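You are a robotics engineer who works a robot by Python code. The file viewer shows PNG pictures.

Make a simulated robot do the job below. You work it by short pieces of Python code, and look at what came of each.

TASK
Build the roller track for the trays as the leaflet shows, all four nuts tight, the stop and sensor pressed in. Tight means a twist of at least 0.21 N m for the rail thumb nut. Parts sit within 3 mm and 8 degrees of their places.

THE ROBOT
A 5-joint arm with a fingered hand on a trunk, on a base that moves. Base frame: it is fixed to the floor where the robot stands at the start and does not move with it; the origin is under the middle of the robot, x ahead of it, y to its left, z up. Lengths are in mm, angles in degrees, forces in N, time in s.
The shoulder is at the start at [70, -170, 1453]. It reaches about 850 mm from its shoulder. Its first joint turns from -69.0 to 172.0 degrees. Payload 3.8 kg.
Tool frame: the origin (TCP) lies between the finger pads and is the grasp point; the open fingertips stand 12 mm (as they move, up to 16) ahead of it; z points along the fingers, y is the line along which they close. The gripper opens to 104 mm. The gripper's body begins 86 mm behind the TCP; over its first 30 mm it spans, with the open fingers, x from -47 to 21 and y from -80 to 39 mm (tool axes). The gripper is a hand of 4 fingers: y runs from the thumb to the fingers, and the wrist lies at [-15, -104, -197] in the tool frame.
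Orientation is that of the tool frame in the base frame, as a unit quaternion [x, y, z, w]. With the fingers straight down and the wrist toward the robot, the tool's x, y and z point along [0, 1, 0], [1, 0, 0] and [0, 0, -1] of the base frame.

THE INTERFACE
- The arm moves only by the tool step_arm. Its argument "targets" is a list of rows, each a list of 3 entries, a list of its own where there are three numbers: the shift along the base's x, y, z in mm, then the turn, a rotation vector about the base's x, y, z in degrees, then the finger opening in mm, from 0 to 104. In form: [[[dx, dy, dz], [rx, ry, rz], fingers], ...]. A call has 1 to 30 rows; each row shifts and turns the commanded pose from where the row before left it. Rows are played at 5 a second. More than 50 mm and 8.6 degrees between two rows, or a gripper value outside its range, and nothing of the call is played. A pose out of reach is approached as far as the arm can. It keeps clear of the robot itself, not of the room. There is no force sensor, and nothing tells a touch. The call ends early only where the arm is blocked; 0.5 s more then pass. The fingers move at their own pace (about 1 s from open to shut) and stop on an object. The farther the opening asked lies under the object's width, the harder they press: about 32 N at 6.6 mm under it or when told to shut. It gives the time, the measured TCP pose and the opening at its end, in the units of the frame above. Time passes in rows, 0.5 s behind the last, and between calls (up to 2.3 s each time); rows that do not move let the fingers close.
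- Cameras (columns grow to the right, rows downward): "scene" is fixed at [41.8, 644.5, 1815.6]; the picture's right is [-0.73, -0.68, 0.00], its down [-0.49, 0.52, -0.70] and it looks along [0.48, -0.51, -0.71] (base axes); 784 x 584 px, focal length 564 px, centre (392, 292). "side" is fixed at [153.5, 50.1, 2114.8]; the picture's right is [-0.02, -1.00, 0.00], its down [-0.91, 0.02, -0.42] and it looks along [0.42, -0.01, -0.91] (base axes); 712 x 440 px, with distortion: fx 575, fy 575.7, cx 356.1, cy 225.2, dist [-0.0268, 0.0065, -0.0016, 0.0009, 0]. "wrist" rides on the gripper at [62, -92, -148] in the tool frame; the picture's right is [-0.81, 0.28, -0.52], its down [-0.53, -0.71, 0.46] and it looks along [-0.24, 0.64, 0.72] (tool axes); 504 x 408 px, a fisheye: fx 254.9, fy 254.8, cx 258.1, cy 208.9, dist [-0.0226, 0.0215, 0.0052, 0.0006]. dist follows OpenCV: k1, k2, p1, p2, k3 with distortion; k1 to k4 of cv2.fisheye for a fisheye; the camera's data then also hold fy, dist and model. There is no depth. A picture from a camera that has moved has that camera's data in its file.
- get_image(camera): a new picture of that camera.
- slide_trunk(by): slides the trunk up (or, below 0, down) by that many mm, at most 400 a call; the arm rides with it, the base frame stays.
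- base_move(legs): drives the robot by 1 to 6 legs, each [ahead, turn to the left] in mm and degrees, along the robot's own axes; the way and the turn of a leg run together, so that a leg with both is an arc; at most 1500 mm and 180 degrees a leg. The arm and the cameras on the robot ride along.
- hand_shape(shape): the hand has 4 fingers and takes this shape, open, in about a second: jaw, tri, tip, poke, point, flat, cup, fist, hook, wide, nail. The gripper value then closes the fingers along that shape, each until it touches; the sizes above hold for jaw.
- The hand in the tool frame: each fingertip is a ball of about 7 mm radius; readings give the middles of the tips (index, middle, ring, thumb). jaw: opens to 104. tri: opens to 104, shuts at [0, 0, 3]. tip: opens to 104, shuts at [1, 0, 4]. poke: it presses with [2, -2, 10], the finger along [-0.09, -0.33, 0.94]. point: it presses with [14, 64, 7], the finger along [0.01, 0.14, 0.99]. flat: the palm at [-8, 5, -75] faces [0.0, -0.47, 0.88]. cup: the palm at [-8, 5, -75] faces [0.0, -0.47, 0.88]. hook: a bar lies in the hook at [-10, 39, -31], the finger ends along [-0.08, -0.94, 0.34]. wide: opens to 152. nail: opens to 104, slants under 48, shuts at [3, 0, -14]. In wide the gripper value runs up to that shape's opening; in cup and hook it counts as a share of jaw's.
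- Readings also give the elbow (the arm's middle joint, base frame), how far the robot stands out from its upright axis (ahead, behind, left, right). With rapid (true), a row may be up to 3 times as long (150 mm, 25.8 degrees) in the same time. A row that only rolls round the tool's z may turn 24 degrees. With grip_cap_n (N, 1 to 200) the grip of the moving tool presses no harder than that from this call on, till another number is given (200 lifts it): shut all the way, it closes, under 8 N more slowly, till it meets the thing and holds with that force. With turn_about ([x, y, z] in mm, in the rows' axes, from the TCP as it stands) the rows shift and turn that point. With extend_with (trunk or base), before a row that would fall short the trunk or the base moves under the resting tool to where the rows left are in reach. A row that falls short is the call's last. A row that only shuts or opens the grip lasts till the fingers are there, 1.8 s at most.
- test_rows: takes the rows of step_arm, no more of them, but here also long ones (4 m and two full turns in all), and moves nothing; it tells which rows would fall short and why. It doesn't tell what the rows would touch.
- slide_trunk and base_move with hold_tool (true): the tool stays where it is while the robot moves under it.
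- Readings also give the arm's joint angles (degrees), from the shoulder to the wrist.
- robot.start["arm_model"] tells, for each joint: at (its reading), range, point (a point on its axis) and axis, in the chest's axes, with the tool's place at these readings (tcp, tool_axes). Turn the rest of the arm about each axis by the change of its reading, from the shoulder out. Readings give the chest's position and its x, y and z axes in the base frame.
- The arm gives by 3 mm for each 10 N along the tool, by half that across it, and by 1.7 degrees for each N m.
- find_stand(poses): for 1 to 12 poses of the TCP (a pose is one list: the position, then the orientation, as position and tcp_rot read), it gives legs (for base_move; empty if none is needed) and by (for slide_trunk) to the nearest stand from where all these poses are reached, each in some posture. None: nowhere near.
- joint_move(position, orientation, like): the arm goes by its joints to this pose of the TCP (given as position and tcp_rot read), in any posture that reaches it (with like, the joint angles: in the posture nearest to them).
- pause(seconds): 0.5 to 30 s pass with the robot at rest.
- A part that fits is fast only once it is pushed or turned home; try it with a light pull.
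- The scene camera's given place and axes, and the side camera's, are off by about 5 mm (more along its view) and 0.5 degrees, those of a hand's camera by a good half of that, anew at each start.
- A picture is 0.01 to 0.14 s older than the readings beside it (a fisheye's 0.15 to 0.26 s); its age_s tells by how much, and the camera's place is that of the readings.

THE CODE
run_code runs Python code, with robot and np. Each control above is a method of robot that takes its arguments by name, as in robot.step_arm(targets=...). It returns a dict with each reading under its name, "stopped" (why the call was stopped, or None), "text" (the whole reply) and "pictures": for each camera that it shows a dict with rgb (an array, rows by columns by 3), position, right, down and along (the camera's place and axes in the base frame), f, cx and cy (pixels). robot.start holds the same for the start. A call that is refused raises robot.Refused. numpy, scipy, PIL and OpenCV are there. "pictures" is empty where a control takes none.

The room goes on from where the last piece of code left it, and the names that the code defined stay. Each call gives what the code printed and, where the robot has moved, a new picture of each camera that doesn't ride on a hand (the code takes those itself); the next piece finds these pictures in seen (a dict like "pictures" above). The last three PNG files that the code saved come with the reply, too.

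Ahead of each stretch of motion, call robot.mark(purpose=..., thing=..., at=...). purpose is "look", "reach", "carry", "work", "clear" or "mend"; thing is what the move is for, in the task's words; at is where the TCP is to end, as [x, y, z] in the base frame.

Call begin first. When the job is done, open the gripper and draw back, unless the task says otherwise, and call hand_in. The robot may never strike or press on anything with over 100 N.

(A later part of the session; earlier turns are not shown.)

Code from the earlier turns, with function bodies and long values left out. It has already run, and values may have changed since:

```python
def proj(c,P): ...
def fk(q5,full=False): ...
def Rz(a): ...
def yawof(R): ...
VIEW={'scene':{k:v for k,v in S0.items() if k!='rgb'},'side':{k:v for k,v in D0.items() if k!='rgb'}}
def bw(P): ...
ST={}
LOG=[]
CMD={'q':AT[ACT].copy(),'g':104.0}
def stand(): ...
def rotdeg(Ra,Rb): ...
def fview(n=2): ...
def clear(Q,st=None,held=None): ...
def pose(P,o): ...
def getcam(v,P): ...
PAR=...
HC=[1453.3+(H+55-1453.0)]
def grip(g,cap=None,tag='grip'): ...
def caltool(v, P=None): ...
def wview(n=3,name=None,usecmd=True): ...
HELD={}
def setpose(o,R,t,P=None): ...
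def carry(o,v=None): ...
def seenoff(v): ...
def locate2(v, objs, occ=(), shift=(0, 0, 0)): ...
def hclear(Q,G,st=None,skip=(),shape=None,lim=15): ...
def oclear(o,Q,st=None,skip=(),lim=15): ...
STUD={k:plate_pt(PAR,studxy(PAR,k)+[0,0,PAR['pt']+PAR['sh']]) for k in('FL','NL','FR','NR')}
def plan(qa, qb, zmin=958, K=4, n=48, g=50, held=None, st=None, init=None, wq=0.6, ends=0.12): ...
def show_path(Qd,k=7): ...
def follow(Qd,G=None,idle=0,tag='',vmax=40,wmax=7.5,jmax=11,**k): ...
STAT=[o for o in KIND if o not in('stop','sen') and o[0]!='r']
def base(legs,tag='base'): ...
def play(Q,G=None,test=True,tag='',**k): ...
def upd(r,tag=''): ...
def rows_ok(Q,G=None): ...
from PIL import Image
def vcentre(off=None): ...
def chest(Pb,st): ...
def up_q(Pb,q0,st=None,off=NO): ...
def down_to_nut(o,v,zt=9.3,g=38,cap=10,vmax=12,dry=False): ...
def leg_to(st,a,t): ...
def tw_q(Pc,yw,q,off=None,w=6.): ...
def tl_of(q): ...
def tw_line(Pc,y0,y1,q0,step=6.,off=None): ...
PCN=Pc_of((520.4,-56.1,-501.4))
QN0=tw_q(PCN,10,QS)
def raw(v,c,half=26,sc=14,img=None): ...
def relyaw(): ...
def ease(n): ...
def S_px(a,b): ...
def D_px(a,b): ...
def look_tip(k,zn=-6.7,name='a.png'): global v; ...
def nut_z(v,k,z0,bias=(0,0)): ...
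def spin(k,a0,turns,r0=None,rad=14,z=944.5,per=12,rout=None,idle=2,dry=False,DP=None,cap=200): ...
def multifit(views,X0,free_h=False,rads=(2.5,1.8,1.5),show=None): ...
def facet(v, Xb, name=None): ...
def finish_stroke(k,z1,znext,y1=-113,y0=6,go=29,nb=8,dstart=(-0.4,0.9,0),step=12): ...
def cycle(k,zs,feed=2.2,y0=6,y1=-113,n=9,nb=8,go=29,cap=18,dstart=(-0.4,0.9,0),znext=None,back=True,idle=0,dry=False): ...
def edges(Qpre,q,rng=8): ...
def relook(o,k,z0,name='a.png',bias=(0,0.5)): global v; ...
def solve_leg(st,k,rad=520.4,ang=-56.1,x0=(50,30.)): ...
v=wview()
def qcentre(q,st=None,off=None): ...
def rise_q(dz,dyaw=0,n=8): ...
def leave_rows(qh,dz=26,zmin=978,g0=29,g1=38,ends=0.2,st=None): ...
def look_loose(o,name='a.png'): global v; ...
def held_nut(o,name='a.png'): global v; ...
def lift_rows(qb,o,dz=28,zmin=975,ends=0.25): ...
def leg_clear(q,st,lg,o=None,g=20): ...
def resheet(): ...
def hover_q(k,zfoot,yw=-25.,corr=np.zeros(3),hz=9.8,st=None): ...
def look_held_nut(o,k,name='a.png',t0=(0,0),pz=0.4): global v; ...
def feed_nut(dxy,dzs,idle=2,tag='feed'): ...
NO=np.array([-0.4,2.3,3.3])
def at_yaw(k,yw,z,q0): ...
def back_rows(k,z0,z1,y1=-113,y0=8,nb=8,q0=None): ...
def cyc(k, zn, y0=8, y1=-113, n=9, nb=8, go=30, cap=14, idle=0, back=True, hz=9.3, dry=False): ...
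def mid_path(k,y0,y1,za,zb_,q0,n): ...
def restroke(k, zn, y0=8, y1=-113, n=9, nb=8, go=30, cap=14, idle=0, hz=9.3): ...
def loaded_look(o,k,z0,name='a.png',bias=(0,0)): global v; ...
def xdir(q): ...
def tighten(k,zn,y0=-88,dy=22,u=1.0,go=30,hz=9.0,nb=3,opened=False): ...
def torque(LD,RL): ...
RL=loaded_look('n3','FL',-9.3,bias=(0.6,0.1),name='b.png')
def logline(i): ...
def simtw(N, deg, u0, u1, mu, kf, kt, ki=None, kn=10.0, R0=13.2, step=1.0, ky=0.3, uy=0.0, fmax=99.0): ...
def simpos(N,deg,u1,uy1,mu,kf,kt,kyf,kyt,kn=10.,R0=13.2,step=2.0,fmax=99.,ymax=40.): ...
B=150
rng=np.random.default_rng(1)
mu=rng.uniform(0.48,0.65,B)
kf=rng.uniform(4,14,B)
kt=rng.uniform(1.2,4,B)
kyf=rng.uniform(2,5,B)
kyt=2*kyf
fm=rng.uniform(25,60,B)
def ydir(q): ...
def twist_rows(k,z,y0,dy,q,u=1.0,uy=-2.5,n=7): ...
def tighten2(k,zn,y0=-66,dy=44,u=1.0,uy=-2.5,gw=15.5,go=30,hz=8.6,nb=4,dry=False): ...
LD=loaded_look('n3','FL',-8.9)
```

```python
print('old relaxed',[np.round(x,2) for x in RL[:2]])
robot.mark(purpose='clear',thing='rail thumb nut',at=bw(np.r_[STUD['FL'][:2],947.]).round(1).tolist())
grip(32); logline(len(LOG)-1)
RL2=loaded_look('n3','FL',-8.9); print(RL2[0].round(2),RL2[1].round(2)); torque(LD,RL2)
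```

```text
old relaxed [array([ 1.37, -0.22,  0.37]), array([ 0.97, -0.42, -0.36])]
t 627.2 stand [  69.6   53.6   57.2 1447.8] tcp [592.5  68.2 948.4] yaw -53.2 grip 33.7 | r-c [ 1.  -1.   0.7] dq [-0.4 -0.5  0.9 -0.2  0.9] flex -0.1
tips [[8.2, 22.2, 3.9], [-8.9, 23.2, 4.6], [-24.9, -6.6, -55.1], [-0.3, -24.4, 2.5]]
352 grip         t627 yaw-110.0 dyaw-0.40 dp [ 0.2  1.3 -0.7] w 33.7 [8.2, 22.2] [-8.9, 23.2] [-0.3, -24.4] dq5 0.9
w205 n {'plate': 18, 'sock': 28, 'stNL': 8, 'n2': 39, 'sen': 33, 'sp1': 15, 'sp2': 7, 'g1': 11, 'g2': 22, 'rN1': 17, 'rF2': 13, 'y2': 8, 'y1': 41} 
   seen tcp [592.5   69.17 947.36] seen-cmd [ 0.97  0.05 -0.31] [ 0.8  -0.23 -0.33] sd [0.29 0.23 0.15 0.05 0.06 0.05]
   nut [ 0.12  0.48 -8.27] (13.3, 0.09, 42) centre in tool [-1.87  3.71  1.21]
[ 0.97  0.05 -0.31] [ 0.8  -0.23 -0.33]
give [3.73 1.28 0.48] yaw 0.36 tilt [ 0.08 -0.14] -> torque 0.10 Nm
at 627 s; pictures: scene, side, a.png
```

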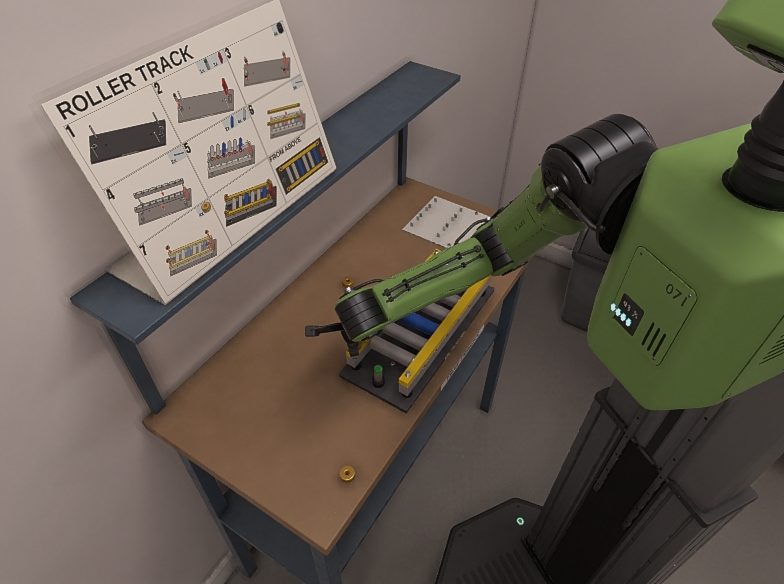

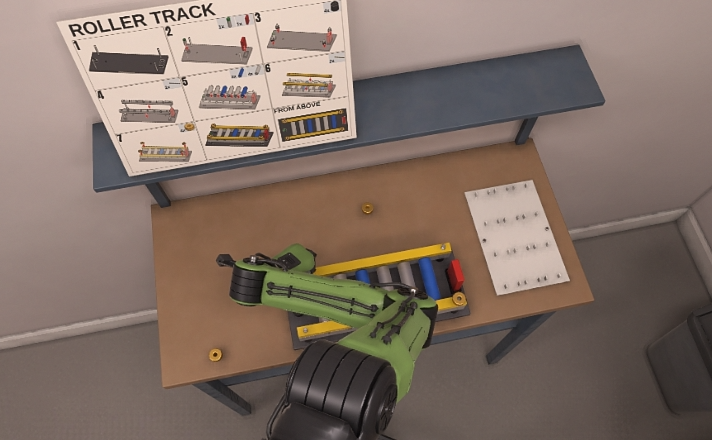

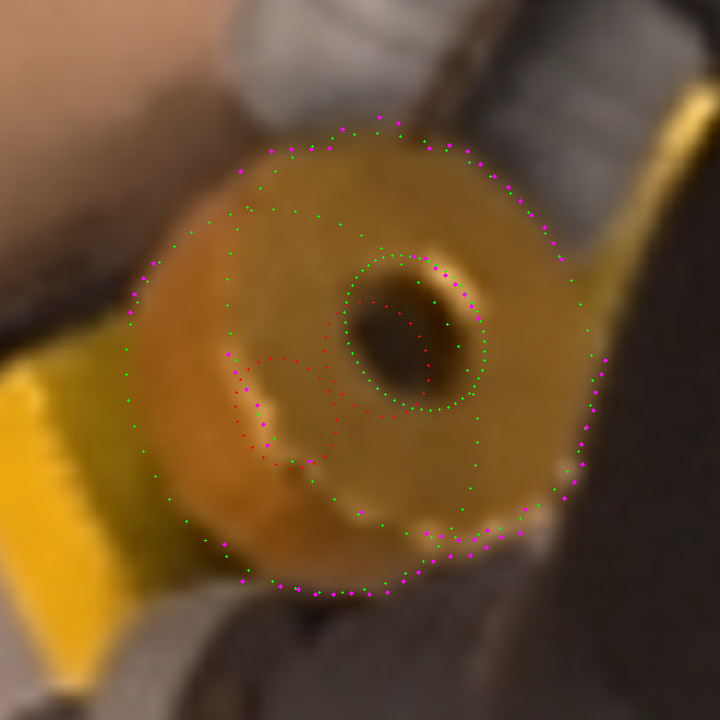

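```python
def tighten3(k,zn,y0=-50,dy=60,u=-0.5,uy=-3.5,gw=15.5,go=30,hz=8.6,nb=5,n=8,idle=1,opened=False,dry=False):
    z=STUD[k][2]+zn+hz; qo=at_yaw(k,relyaw()-0.3,z+0.5,CMD['q']); Qr=mid_path(k,relyaw(),y0+0.3,z+0.5,z,qo,nb); qa=at_yaw(k,y0,z,Qr[-1]); Qt=twist_rows(k,z,y0,dy,qa,u,uy,n)
    pre=[] if opened else [qo]
    Q=np.vstack(pre+[Qr,qa,qa,qa,Qt]+[Qt[-1]]*idle); G=np.r_[np.full(len(pre)+nb,float(go)),np.full(3+len(Qt)+idle,float(gw))]
    print(hclear(Q,G,skip=('n1','n2','n3','n4','st'+k),lim=6))
    if dry: print(rows_ok(Q,G),[qcentre(q).round(1).tolist() for q in Q]); return
    play(Q,G,tag='tighten',rapid=True,grip_cap_n=200); print('   tips',[ST['fingertips'][i] for i in (0,1,3)])
def give_of(v,o,k):
    locate2(v,STAT,occ=(o,)); dp,dR=seenoff(v); rv=rotdeg(dR,np.eye(3)); p,R=caltool(v); return dp,rv,p,np.r_[STUD[k][:2]+[0.15,0.4],0]
robot.mark(purpose='work',thing='rail thumb nut',at=bw(np.r_[STUD['FL'][:2],947.]).round(1).tolist())
tighten3('FL',-8.7,opened=True); logline(len(LOG)-1)
va=wview(); print({k_:x for k_,x in VIEW[va].items() if k_ in('age_s',)})
r=robot.pause(seconds=0.5); upd(r,'pause'); logline(len(LOG)-1); vb=wview()
A_=give_of(va,'n3','FL'); B_=give_of(vb,'n3','FL')
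torque(A_,RL2); torque(B_,RL2)
```

```text
{'y2': 3.4}
t 631.0 stand [  69.6   53.6   57.2 1447.8] tcp [596.6  70.8 948.1] yaw -53.0 grip 18.5 | r-c [6.9 1.7 0.2] dq [-0.  -0.1  0.6  0.2  0.9] flex -2.0
   tips [[7.8, 11.8, 3.3], [-9.1, 20.4, 4.0], [6.2, -11.1, 2.1]]
353 tighten      t631 yaw-110.0 dyaw-0.26 dp [ 6.6  2.8 -0.3] w 18.5 [7.8, 11.8] [-9.1, 20.4] [6.2, -11.1] dq5 0.9
{'age_s': 0.228}
354 pause        t632 yaw-110.0 dyaw-0.41 dp [ 6.6  2.4 -0.6] w 18.6 [7.8, 11.8] [-9.4, 19.7] [5.2, -12.1] dq5 1.0
w206 n {'plate': 17, 'sock': 29, 'scL': 5, 'stNL': 7, 'n2': 38, 'sen': 32, 'sp1': 15, 'sp2': 6, 'g1': 12, 'g2': 19, 'rN1': 20, 'rF2': 14, 'y2': 6, 'y1': 37} 
   seen tcp [597.73  70.94 947.84] seen-cmd [ 7.99  1.93 -0.04] [ 0.99 -0.48  0.02] sd [0.28 0.23 0.15 0.05 0.06 0.05]
w207 n {'plate': 17, 'sock': 29, 'scL': 3, 'stNL': 8, 'n2': 43, 'sen': 32, 'sp1': 13, 'sp2': 6, 'g1': 12, 'g2': 20, 'rN1': 19, 'rF2': 14, 'y2': 6, 'y1': 37} 
   seen tcp [597.9   71.22 947.8 ] seen-cmd [ 8.16  2.21 -0.08] [ 1.12 -0.57 -0.27] sd [0.29 0.23 0.14 0.04 0.06 0.05]
give [7.03 1.88 0.27] yaw 0.35 tilt [ 0.19 -0.25] -> torque -0.02 Nm
give [7.19 2.16 0.24] yaw 0.06 tilt [ 0.32 -0.35] -> torque -0.20 Nm
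at 631 s; pictures: scene, side
```

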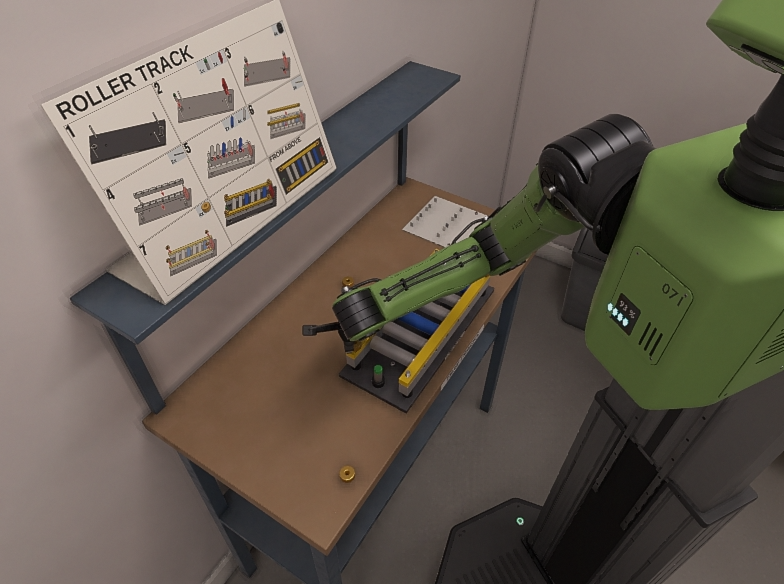

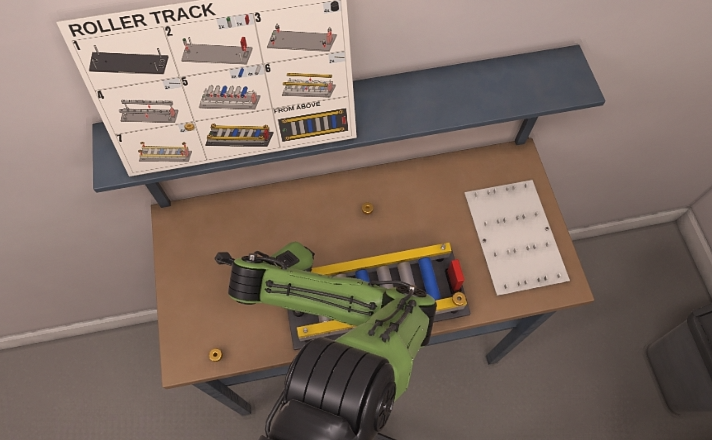

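```python
robot.mark(purpose='clear',thing='rail thumb nut',at=bw(np.r_[STUD['FL'][:2],947.]).round(1).tolist())
grip(36); logline(len(LOG)-1)
RL3=loaded_look('n3','FL',-8.9); print(RL3[0].round(2),RL3[1].round(2)); torque(A_,RL3); torque(B_,RL3)
a=Image.open('a.png'); print(v)
X=np.r_[STUD['FL'][:2],946.]
ims=[]
for w in ('w203','w205',v):
    c=proj(getcam(w,PAR),X)[0]; ims.append(raw(w,c.round(),30,8))
Image.fromarray(np.hstack(ims)).save('b.png')
```

```text
t 633.1 stand [  69.6   53.5   57.2 1447.8] tcp [591.6  67.7 949.2] yaw -53.4 grip 36.3 | r-c [ 1.9 -1.3  1.3] dq [-0.4 -0.4  0.9 -0.2  1.1] flex 0.0
tips [[8.4, 25.1, 3.8], [-8.9, 25.4, 3.8], [-25.6, -6.4, -55.8], [1.6, -26.5, 2.7]]
355 grip         t633 yaw-110.0 dyaw-0.66 dp [ 0.7  2.1 -1.3] w 36.3 [8.4, 25.1] [-8.9, 25.4] [1.6, -26.5] dq5 1.1
w208 n {'plate': 18, 'sock': 28, 'stNL': 8, 'n2': 41, 'sen': 32, 'sp1': 14, 'sp2': 7, 'g1': 10, 'g2': 20, 'rN1': 16, 'rF2': 13, 'y2': 8, 'y1': 41} 
   seen tcp [591.57  68.82 947.72] seen-cmd [ 1.83 -0.19 -0.16] [ 0.89 -0.4  -0.5 ] sd [0.29 0.24 0.15 0.05 0.06 0.05]
   nut [ 0.24  0.95 -7.41] (8.6, 0.21, 40) centre in tool [-0.53  3.67  0.72]
[ 1.83 -0.19 -0.16] [ 0.89 -0.4  -0.5 ]
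give [6.16 2.12 0.11] yaw 0.52 tilt [ 0.1  -0.07] -> torque 0.12 Nm
give [6.33 2.4  0.08] yaw 0.23 tilt [ 0.22 -0.17] -> torque -0.06 Nm
w208
at 633 s; pictures: scene, side, a.png, b.png
```

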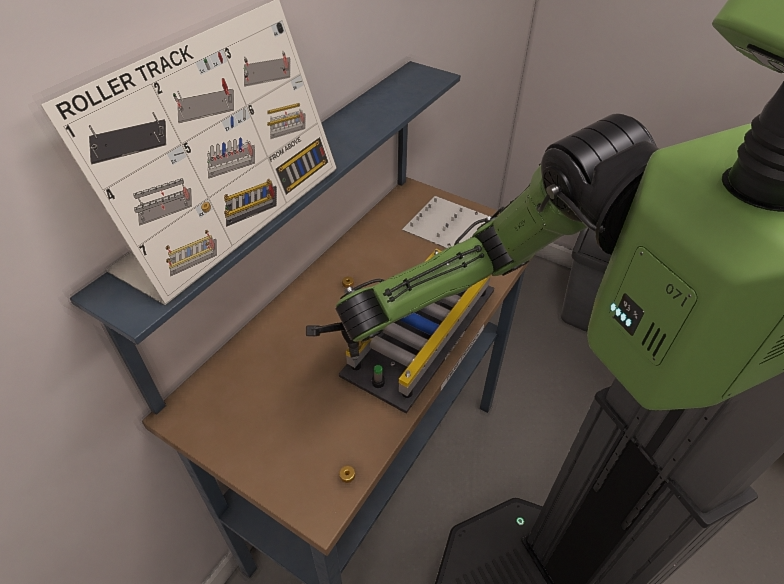

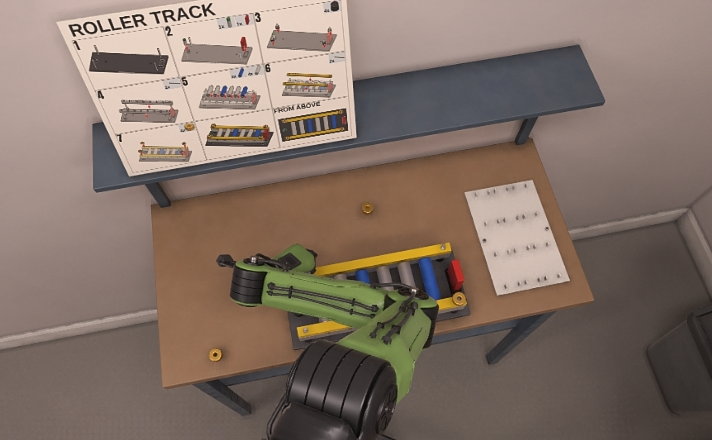

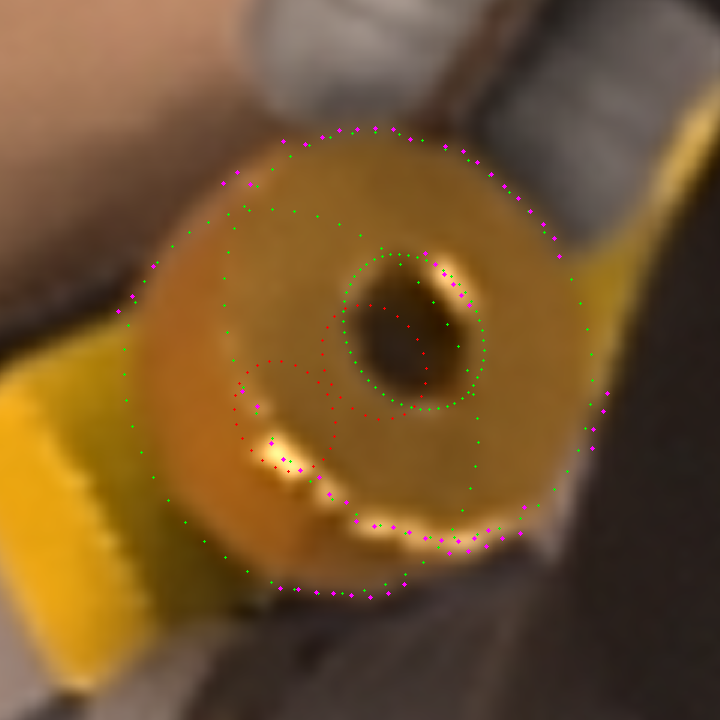

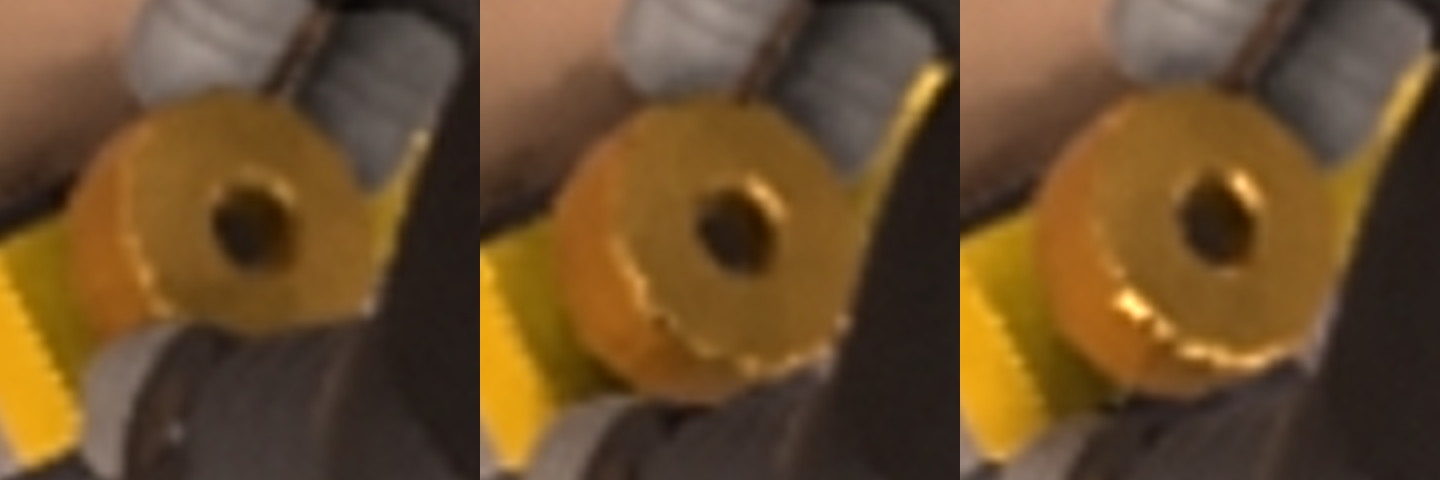

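```python
setpose('n3',np.eye(3),np.r_[STUD['FL'][:2],944.84-8.8]); setpose('n4',np.eye(3),np.r_[STUD['NR'][:2],944.84-8.8])
for o in ('n3','n4'):
    if o not in STAT: STAT.append(o)
t1=pose(PAR,'n1')[1]
qh=up_q([t1[0]-1,t1[1],897.],np.array([-16,9,101,-49,14.])); print(qh.round(1),yawof(fk(qh)[1]))
Q,G=leave_rows(qh,g0=36,g1=38)
show_path(Q,2)
lg=solve_leg(stand(),'NL',x0=(-180,17)); print(lg,leg_to(stand(),*lg))
```

```text
[-16.    9.7 108.  -55.9  15.7] -9.950232953557094
{'n1': 17.6, 'n3': 15.5} {'bench': 62} 19 every row is in reach [[591.0, 67.0, 954.0], [591.0, 67.0, 967.0], [590.0, 73.0, 974.0], [586.0, 86.0, 979.0]]
[[590, 69, 958], [469, 267, 900]]
[-212.23   22.33] [  -8.02 -142.54   79.58 1447.83]
at 633 s; pictures: scene, side
```

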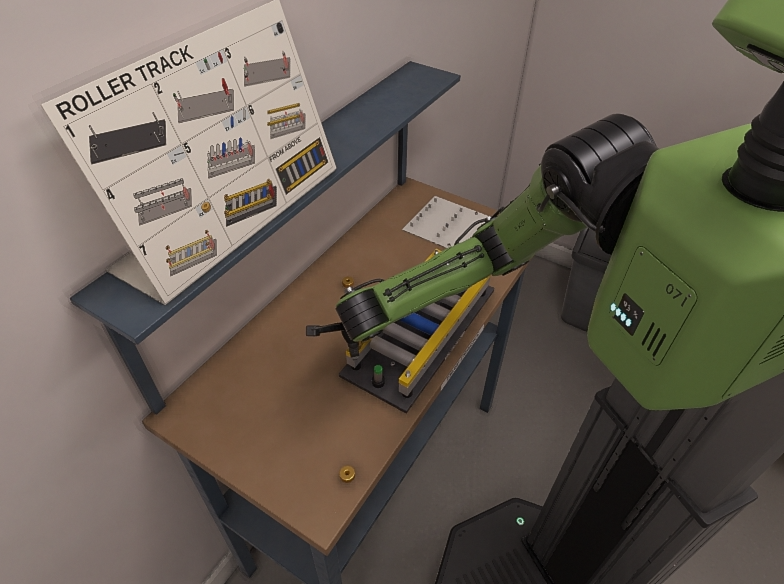

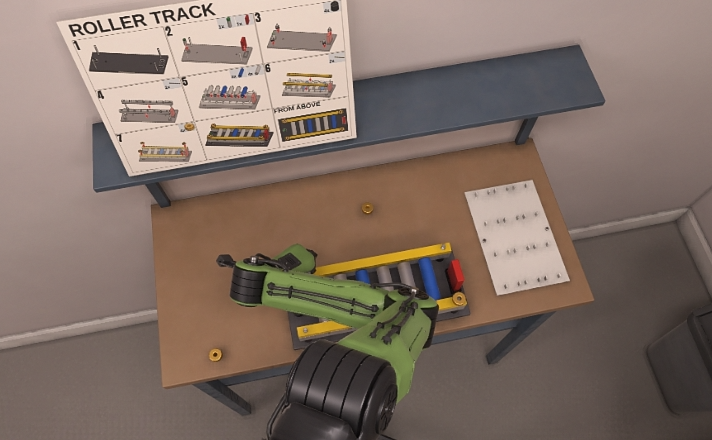

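```python
robot.mark(purpose='reach',thing='rail thumb nut',at=bw(np.r_[t1[:2],875.]).round(1).tolist())
play(np.vstack([Q,Q[-1],Q[-1]]),np.r_[G,G[-1],G[-1]],tag='over n1')
look_loose('n1')
```

```text
t 637.5 stand [  69.6   53.5   57.2 1447.8] tcp [470.1 268.2 899.3] yaw 46.9 grip 37.8 | r-c [ 1.4  0.8 -1.2] dq [ 0.  -0.6  0.1 -0.1  0.2] flex -0.1
w209 n {'plate': 10, 'sp2': 21, 'g1': 14, 'y2': 7, 'n3': 7} 
   seen tcp [467.76 268.23 898.45] seen-cmd [-0.96  0.88 -2.05] [0.09 0.13 0.03] sd [0.46 0.46 0.49 0.07 0.07 0.07]
n1 moved [-1.84 -0.3  -0.  ] (39, 21, 12)
at 637 s; pictures: scene, side, a.png
```

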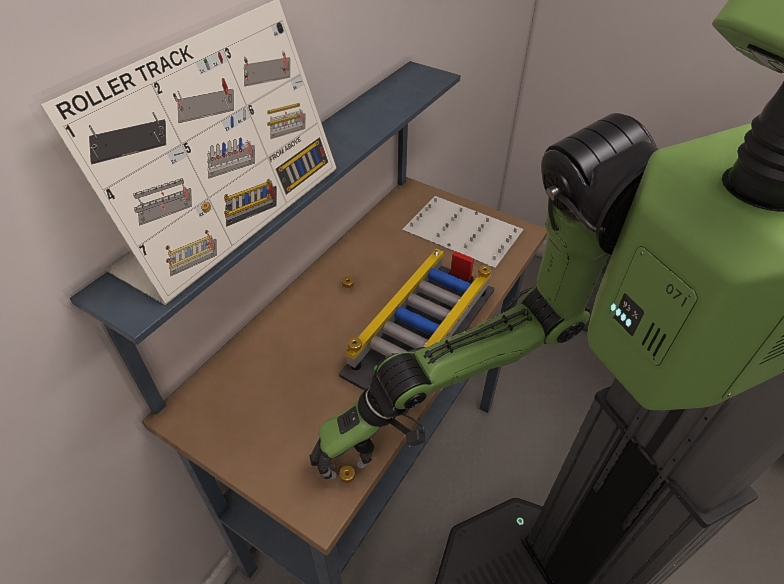

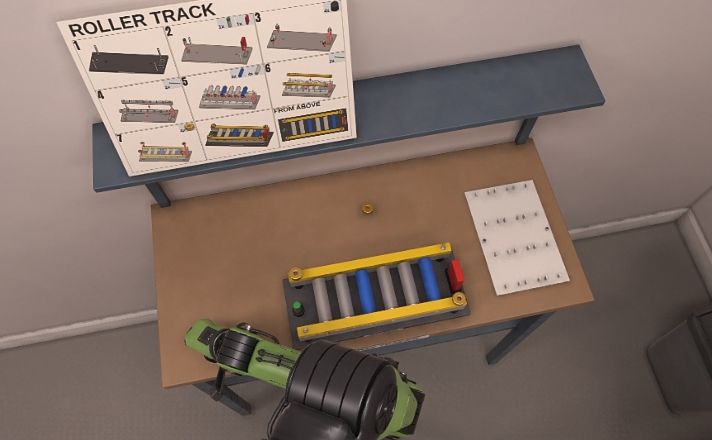

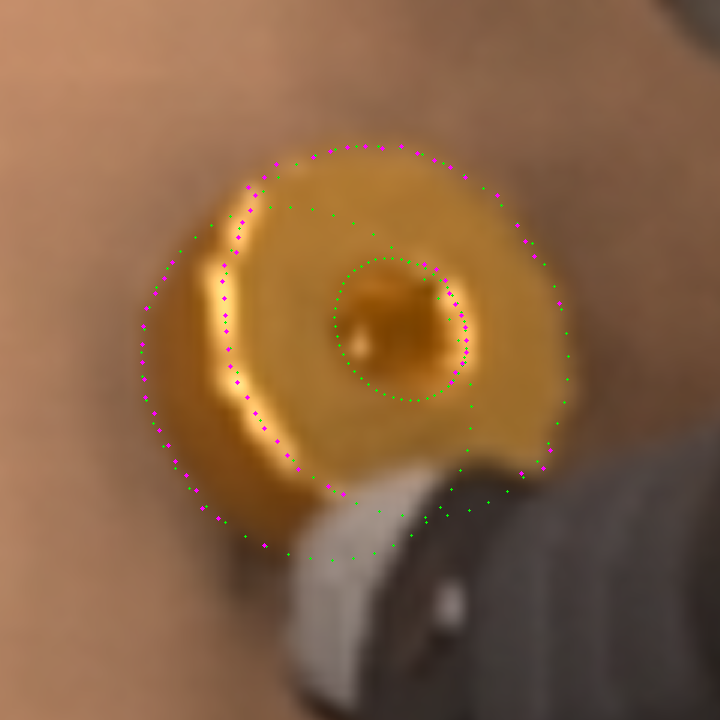

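```python
down_to_nut('n1',v,zt=9.5,cap=12)
held_nut('n1')
print(HELD.keys(), caltool(v)[1].T@(pose(PAR,'n1')[1]+[0,0,9.5]-caltool(v)[0]))
```

```text
{'bench': 3.8} {'bench': 38} [-15.7   9.3 103.1 -51.1  14.9]
t 639.4 stand [  69.6   53.5   57.2 1447.8] tcp [468.3 265.4 876.7] yaw 47.3 grip 31.0 | r-c [-0.5 -0.7 -0.3] dq [ 0.  -0.7  0.   0.   0.3] flex -0.1
t 640.7 stand [  69.6   53.5   57.2 1447.8] tcp [468.4 265.3 876.4] yaw 47.3 grip 22.1 | r-c [-0.4 -0.8 -0.6] dq [ 0.  -0.7 -0.1  0.   0.3] flex -0.1
tips [[9.1, 17.9, 4.1], [-9.0, 16.3, 4.0], [-25.1, -7.3, -59.3], [0.5, -17.5, 3.4]]
t 641.1 stand [  69.6   53.5   57.2 1447.8] tcp [468.5 265.3 876.4] yaw 47.3 grip 21.1 | r-c [-0.3 -0.9 -0.6] dq [ 0.  -0.6 -0.1  0.   0.3] flex -0.1
tips [[9.1, 17.9, 4.1], [-9.0, 16.3, 4.0], [-25.2, -6.5, -63.1], [0.5, -17.5, 3.4]]
w210 n {'plate': 9, 'sp2': 22, 'g1': 7} 
   seen tcp [467.41 266.66 874.56] seen-cmd [-1.43  0.49 -2.43] [ 0.11  0.15 -0.01] sd [0.47 0.51 0.52 0.07 0.07 0.07]
held n1 origin in tool [ 0.07  1.33 12.63] axis z in tool [  2.62   1.64 -57.21] x-axis angle 137.71
lean [-0.7  2.9] (43, 18, 14) give -0.5931469497726312
dict_keys(['stop', 'rF1', 'rN1', 'rF2', 'rN2', 'rF3', 'rN3', 'y2', 'y1', 'n1']) [0.1  1.33 3.13]
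at 641 s; pictures: scene, side, a.png
```

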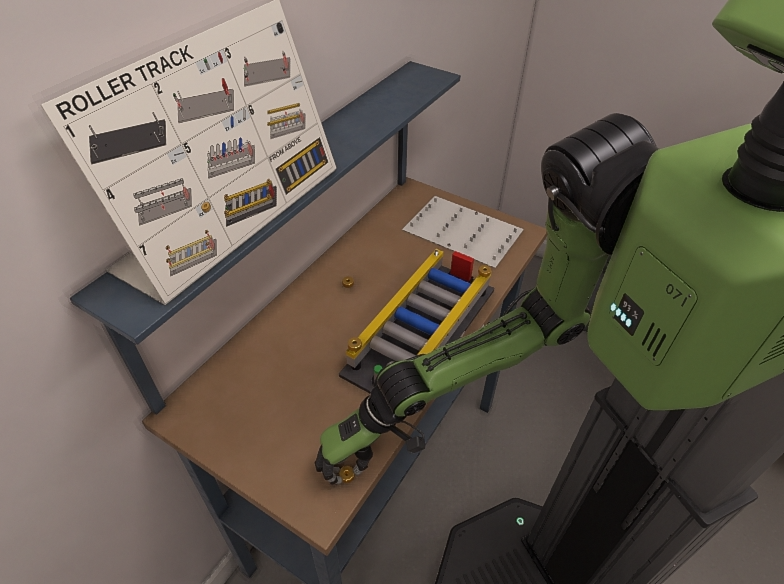

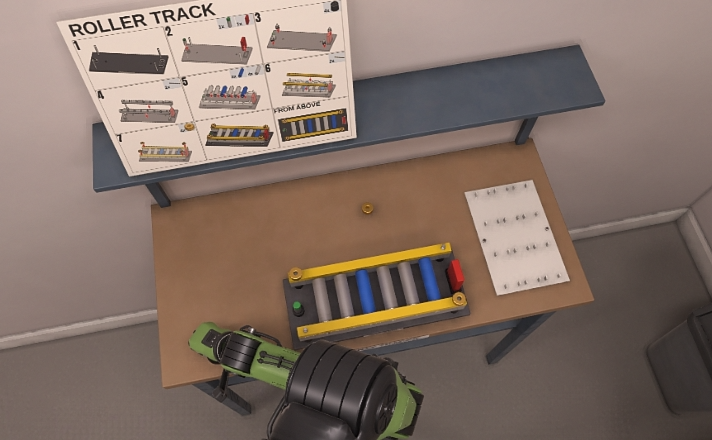

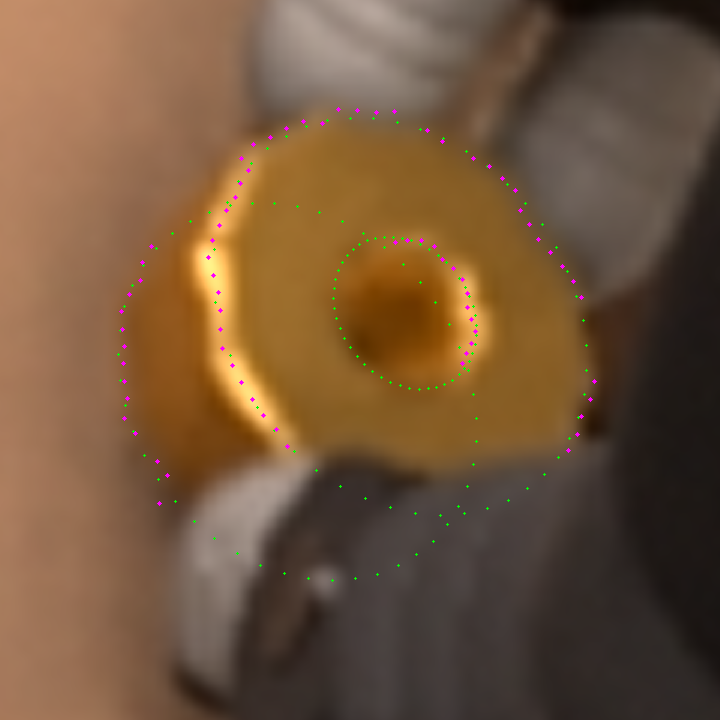

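```python
st=stand(); lg=solve_leg(st,'NL',x0=(-180,17)); s2=leg_to(st,*lg); print(lg,s2)
Pc=chest(np.r_[STUD['NL'][:2]+[-22,22],984.],s2); q=QN0
for y_ in np.linspace(10,-22,5): q=tw_q(PCN,y_,q)
qmid=tw_q(Pc,-22,q,w=0.5); print(qmid.round(1),qcentre(qmid).round(),tl_of(qmid))
Qd=lift_rows(qmid,'n1')
print(leg_clear(qmid,st,lg,'n1'))
```

```text
[-212.23   22.33] [  -8.02 -142.54   79.58 1447.83]
[-50.9  73.4 120.7 -44.2  90.7] [578.  93. 984.] 0.17445945084422498
[[469, 266, 877], [470, 267, 896], [478, 255, 931], [492, 231, 973], [502, 208, 998], [516, 180, 1003], [530, 155, 997], [545, 131, 992], [559, 113, 991], [576, 92, 987]]
{'bench': 16.4} {'bench': 14.2} {'bench': 38} soft 0.52
{'stFL': 34.3, 'n3': 26.0, 'stNL': 31.9}
at 641 s; pictures: none, as the robot has not moved
```

```python
robot.mark(purpose='carry',thing='rail thumb nut',at=bw(np.r_[STUD['NL'][:2],952.]).round(1).tolist())
follow(Qd,tag='lift n1')
print(ST['fingertips'])
assert 18<ST['grip_width']<25
base([[float(round(lg[0],1)),float(round(lg[1],2))]])
resheet()
print(chest(np.r_[STUD['NL'][:2],0],stand()),PCN)
```

```text
t 643.6 stand [  69.6   53.6   57.2 1447.8] tcp [576.6  90.5 986.9] yaw 34.9 grip 21.0 | r-c [ 0.8 -1.2 -0.4] dq [ 0.3 -1.3  0.7 -0.6 -0.5] flex -0.6
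[[9.1, 17.9, 4.1], [-9.0, 16.3, 4.0], [-25.1, -4.0, -65.8], [0.5, -17.5, 3.4]]
sync [-4.9 -0.4  4.9] off sheet [-0.4  4.9  4.9]
t 645.7 stand [  -4.8 -147.1   79.  1444. ] tcp [445.7  75.4 989.5] yaw 56.7 grip 21.0 | r-c [-0.5 -1.2  1.1] dq [ 0.2 -1.1  0.8 -0.8 -0.4] flex 0.9
chest shifted [-0.4  4.9  4.9] stand [  -9.7 -146.6   79.  1448.9]
[  298.68  -430.01 -1448.94] [ 290.25 -431.94 -501.4 ]
at 646 s; pictures: scene, side
```

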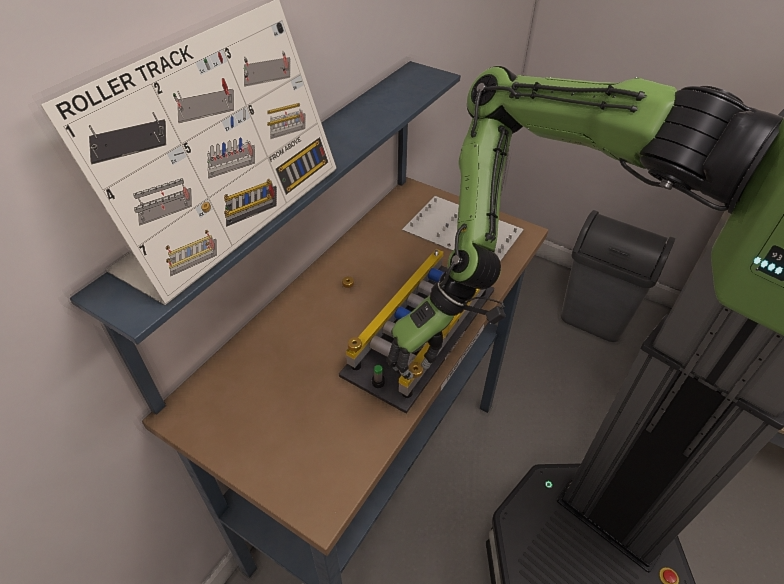

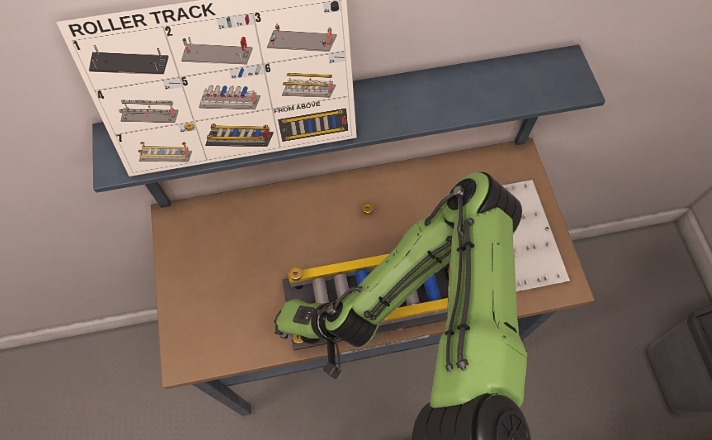

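```python
v=wview(); fview(); carry('n1'); locate2(v,STAT,occ=('n1',)); dp,dR=seenoff(v); print(dp,rotdeg(dR,np.eye(3)))
st=stand(); Pc=chest(np.r_[STUD['NL'][:2],946.],st); Ql=tw_line(Pc,8,-113,QN0,step=15); print([round(float(tl_of(q)),1) for q in Ql],HC)
qh=hover_q('NL',949.5,corr=dp*[1,1,0]); print(qh.round(1),tl_of(qh),CMD['q'].round(1))
Qd=plan(CMD['q'],qh,zmin=955,g=20,held='n1',ends=0.3); show_path(Qd,6); print(hclear(Qd,20,skip=('n1',),lim=20),oclear('n1',Qd,lim=20),clear(Qd))
```

```text
w211 n {'plate': 4, 'n2': 44, 'sp1': 14, 'g1': 9, 'g2': 14, 'rN1': 18, 'rF2': 33, 'rN2': 26, 'y2': 34, 'y1': 30} 
   seen tcp [446.09  77.72 986.31] seen-cmd [-0.13  1.13 -2.1 ] [ 0.27  0.36 -0.42] sd [0.23 0.32 0.29 0.07 0.05 0.04]
[-0.13  1.13 -2.1 ] [ 0.27  0.36 -0.42]
[3.2, 1.4, 1.2, 1.4, 1.2, 0.4, 0.6, 1.3, 1.4, 0.7] [1444.6]
[-49.   67.1 114.5 -40.6  86.6] 0.30456856370689733 [-50.9  73.4 120.7 -44.2  90.7]
[[446, 77, 988], [450, 74, 983], [455, 71, 979], [459, 68, 973], [463, 65, 968], [468, 62, 963]]
{'stNL': 11.8, 'y1': 17.9} {'stNL': 8.9, 'y1': 15.9} {}
at 646 s; pictures: none, as the robot has not moved
```

```python
qh=hover_q('NL',950.0,corr=dp*[1,1,0]); Qd=plan(CMD['q'],qh,zmin=955,g=20,held='n1',ends=0.3)
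follow(Qd,idle=2,tag='over NL')
Xb=look_held_nut('n1','NL')
print(xdir(CMD['q']),ydir(CMD['q']))
```

```text
t 646.7 stand [  -9.5 -146.3   79.1 1448.9] tcp [466.   61.9 962.5] yaw 53.8 grip 21.2 | r-c [-1.7 -0.1 -0.6] dq [ 0.1 -0.7  0.9 -0.6 -0.1] flex -0.0
w212 n {'plate': 15, 'n2': 44, 'sp1': 14, 'g1': 8, 'g2': 15, 'rN1': 15, 'rF2': 31, 'rN2': 29, 'rF3': 6, 'y2': 32, 'y1': 34} 
   seen tcp [466.43  63.53 961.06] seen-cmd [-1.33  1.55 -2.03] [ 0.1   0.46 -0.18] sd [0.2  0.28 0.23 0.07 0.05 0.04]
held n1 origin in tool [ 0.15  1.37 12.68] axis z in tool [  1.73   1.54 -57.25] x-axis angle 143.88
   foot - stud [-2.28  0.05  3.54] lean [-0.1  1.9] centre in tool [0.44 1.62 3.19] (31, 18, 14) give -0.6 tilt -0.00
[-0.81  0.59  0.  ] [0.59 0.81 0.  ]
at 647 s; pictures: scene, side, a.png
```

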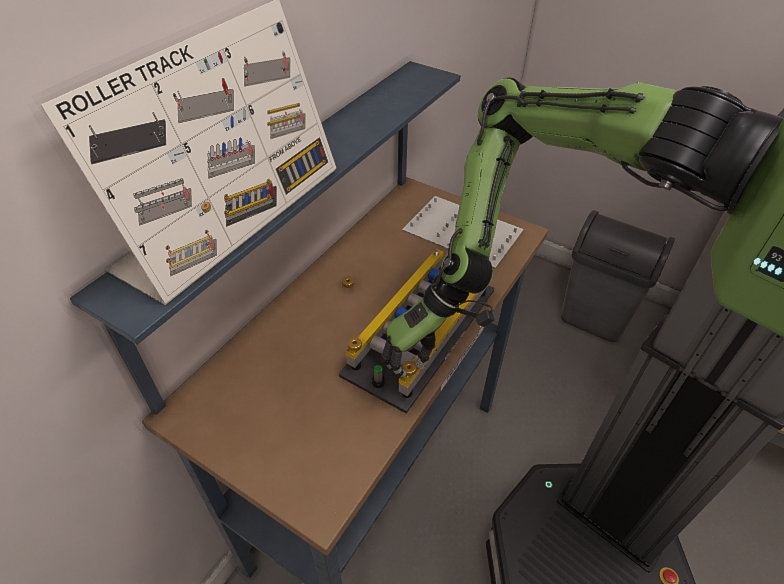

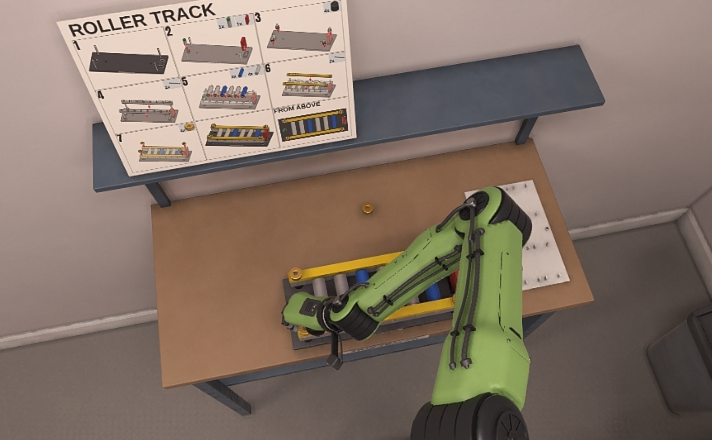

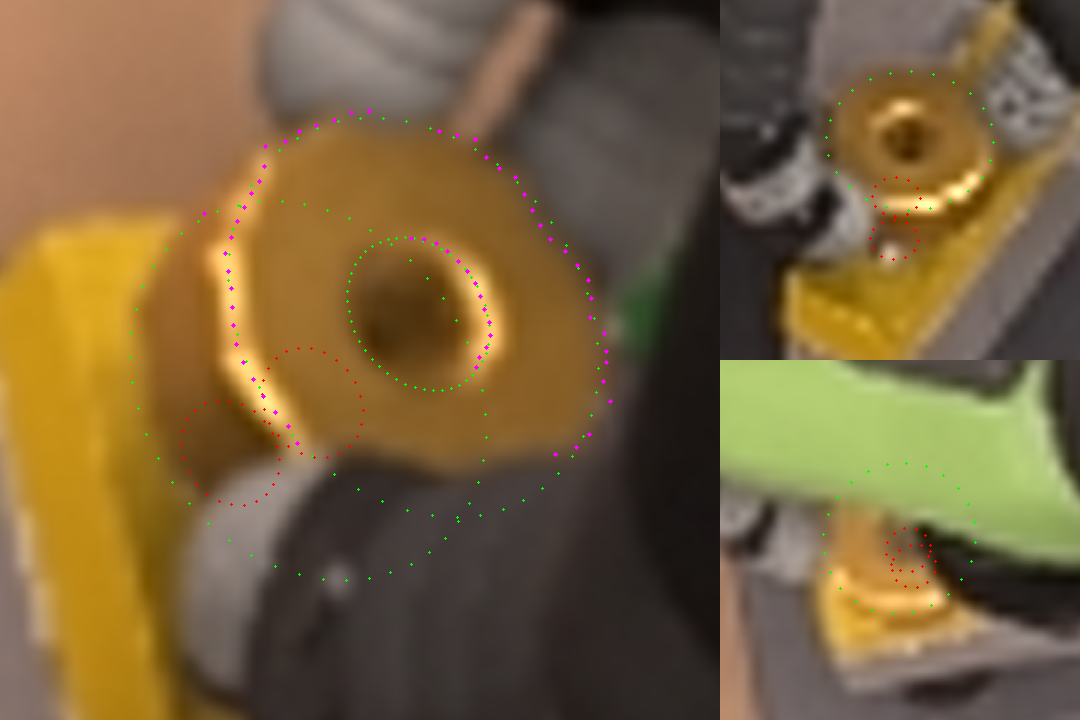

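```python
feed_nut([3.0,0.5],[-1.0,-2.0,-3.8,-5.8])
Xb=look_held_nut('n1','NL')
```

```text
t 648.0 stand [  -9.5 -146.3   79.1 1448.9] tcp [469.1  62.2 956.9] yaw 53.4 grip 21.0 | r-c [-1.6 -0.3 -0.4] dq [ 0.1 -0.6  0.7 -0.5  0.2] flex 0.0
w213 n {'plate': 15, 'n2': 44, 'sp1': 15, 'g1': 8, 'g2': 14, 'rN1': 16, 'rF2': 32, 'rN2': 29, 'rF3': 6, 'y2': 31, 'y1': 32} 
   seen tcp [469.28  62.95 955.79] seen-cmd [-1.47  0.49 -1.48] [ 0.17  0.53 -0.58] sd [0.18 0.28 0.23 0.07 0.04 0.04]
held n1 origin in tool [ 1.42  0.84 12.69] axis z in tool [ -4.84   3.12 -57.01] x-axis angle 143.50
   foot - stud [-0.72 -0.09 -1.71] lean [ 6.  -1.2] centre in tool [0.62 1.36 3.24] (33, 19, 12) give -0.4 tilt 0.00
at 648 s; pictures: scene, side, a.png
```

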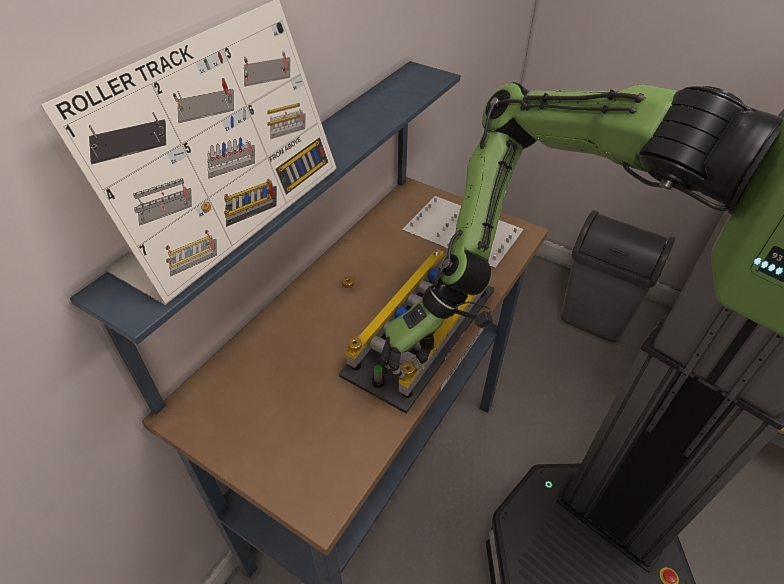

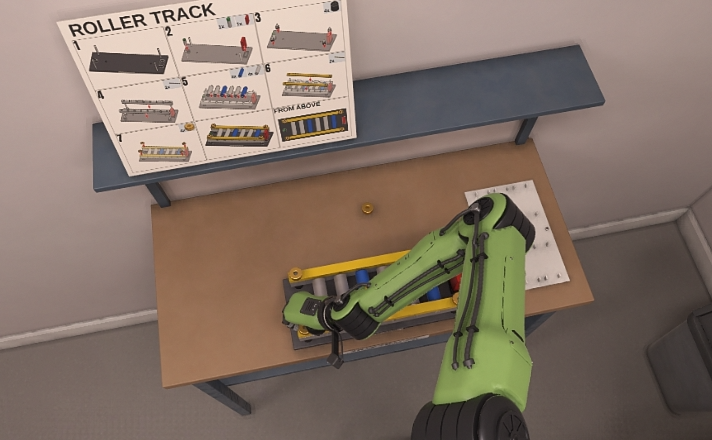

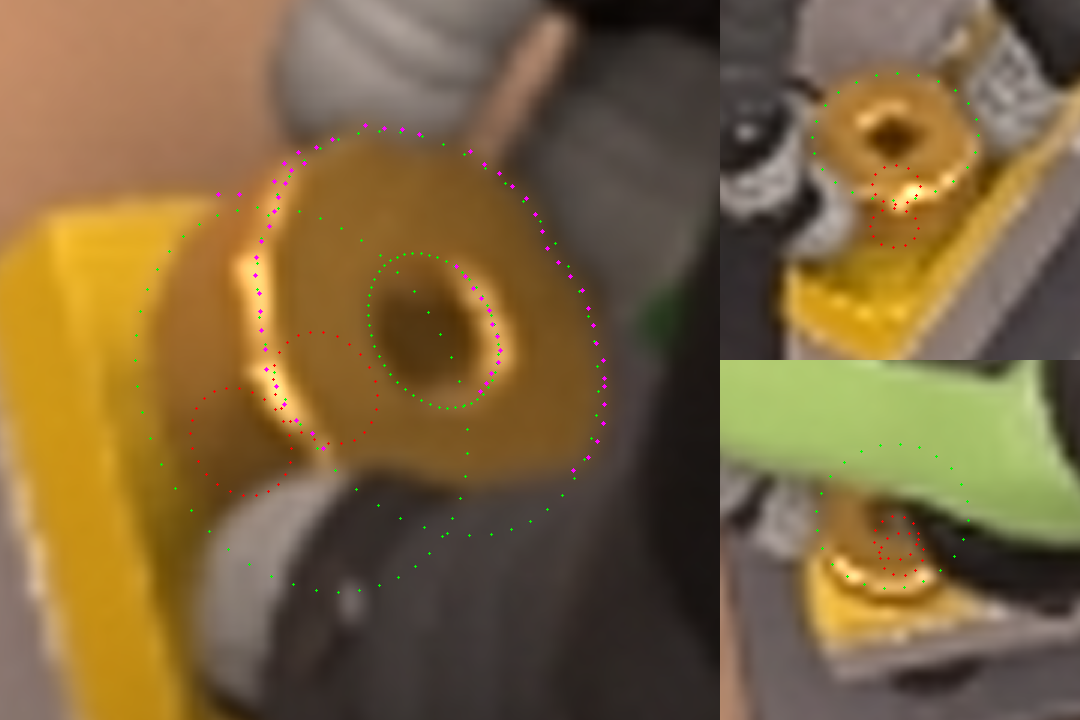

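```python
c0=vcentre(NO); yw=relyaw(); q=CMD['q']; Q=[]
for d in ([-1.3,0.7,0],[-1.4,0.8,-1.0]): q=tw_q(chest(c0+d,stand()),yw,q); Q.append(q)
play(np.array(Q+[Q[-1]]*2),tag='feed')
Xb=look_held_nut('n1','NL')
```

```text
t 649.8 stand [  -9.4 -145.9   79.1 1448.9] tcp [469.2  61.9 956.4] yaw 53.3 grip 22.3 | r-c [-0.2 -1.3  0.1] dq [-0.3  0.   0.7 -0.5  0.9] flex -0.2
w214 n {'plate': 15, 'n2': 44, 'sp1': 13, 'g1': 8, 'g2': 14, 'rN1': 16, 'rF2': 31, 'rN2': 28, 'rF3': 5, 'y2': 31, 'y1': 32} 
   seen tcp [469.31  63.86 955.03] seen-cmd [-0.03  0.6  -1.24] [ 0.06  0.55 -0.47] sd [0.19 0.28 0.23 0.07 0.04 0.04]
held n1 origin in tool [ 1.31  0.5  12.68] axis z in tool [ -3.52   3.57 -57.08] x-axis angle 143.67
   foot - stud [-0.79  0.47 -2.47] lean [ 5.1 -0.1] centre in tool [0.73 1.09 3.22] (33, 20, 13) give 0.1 tilt -0.20
at 650 s; pictures: scene, side, a.png
```

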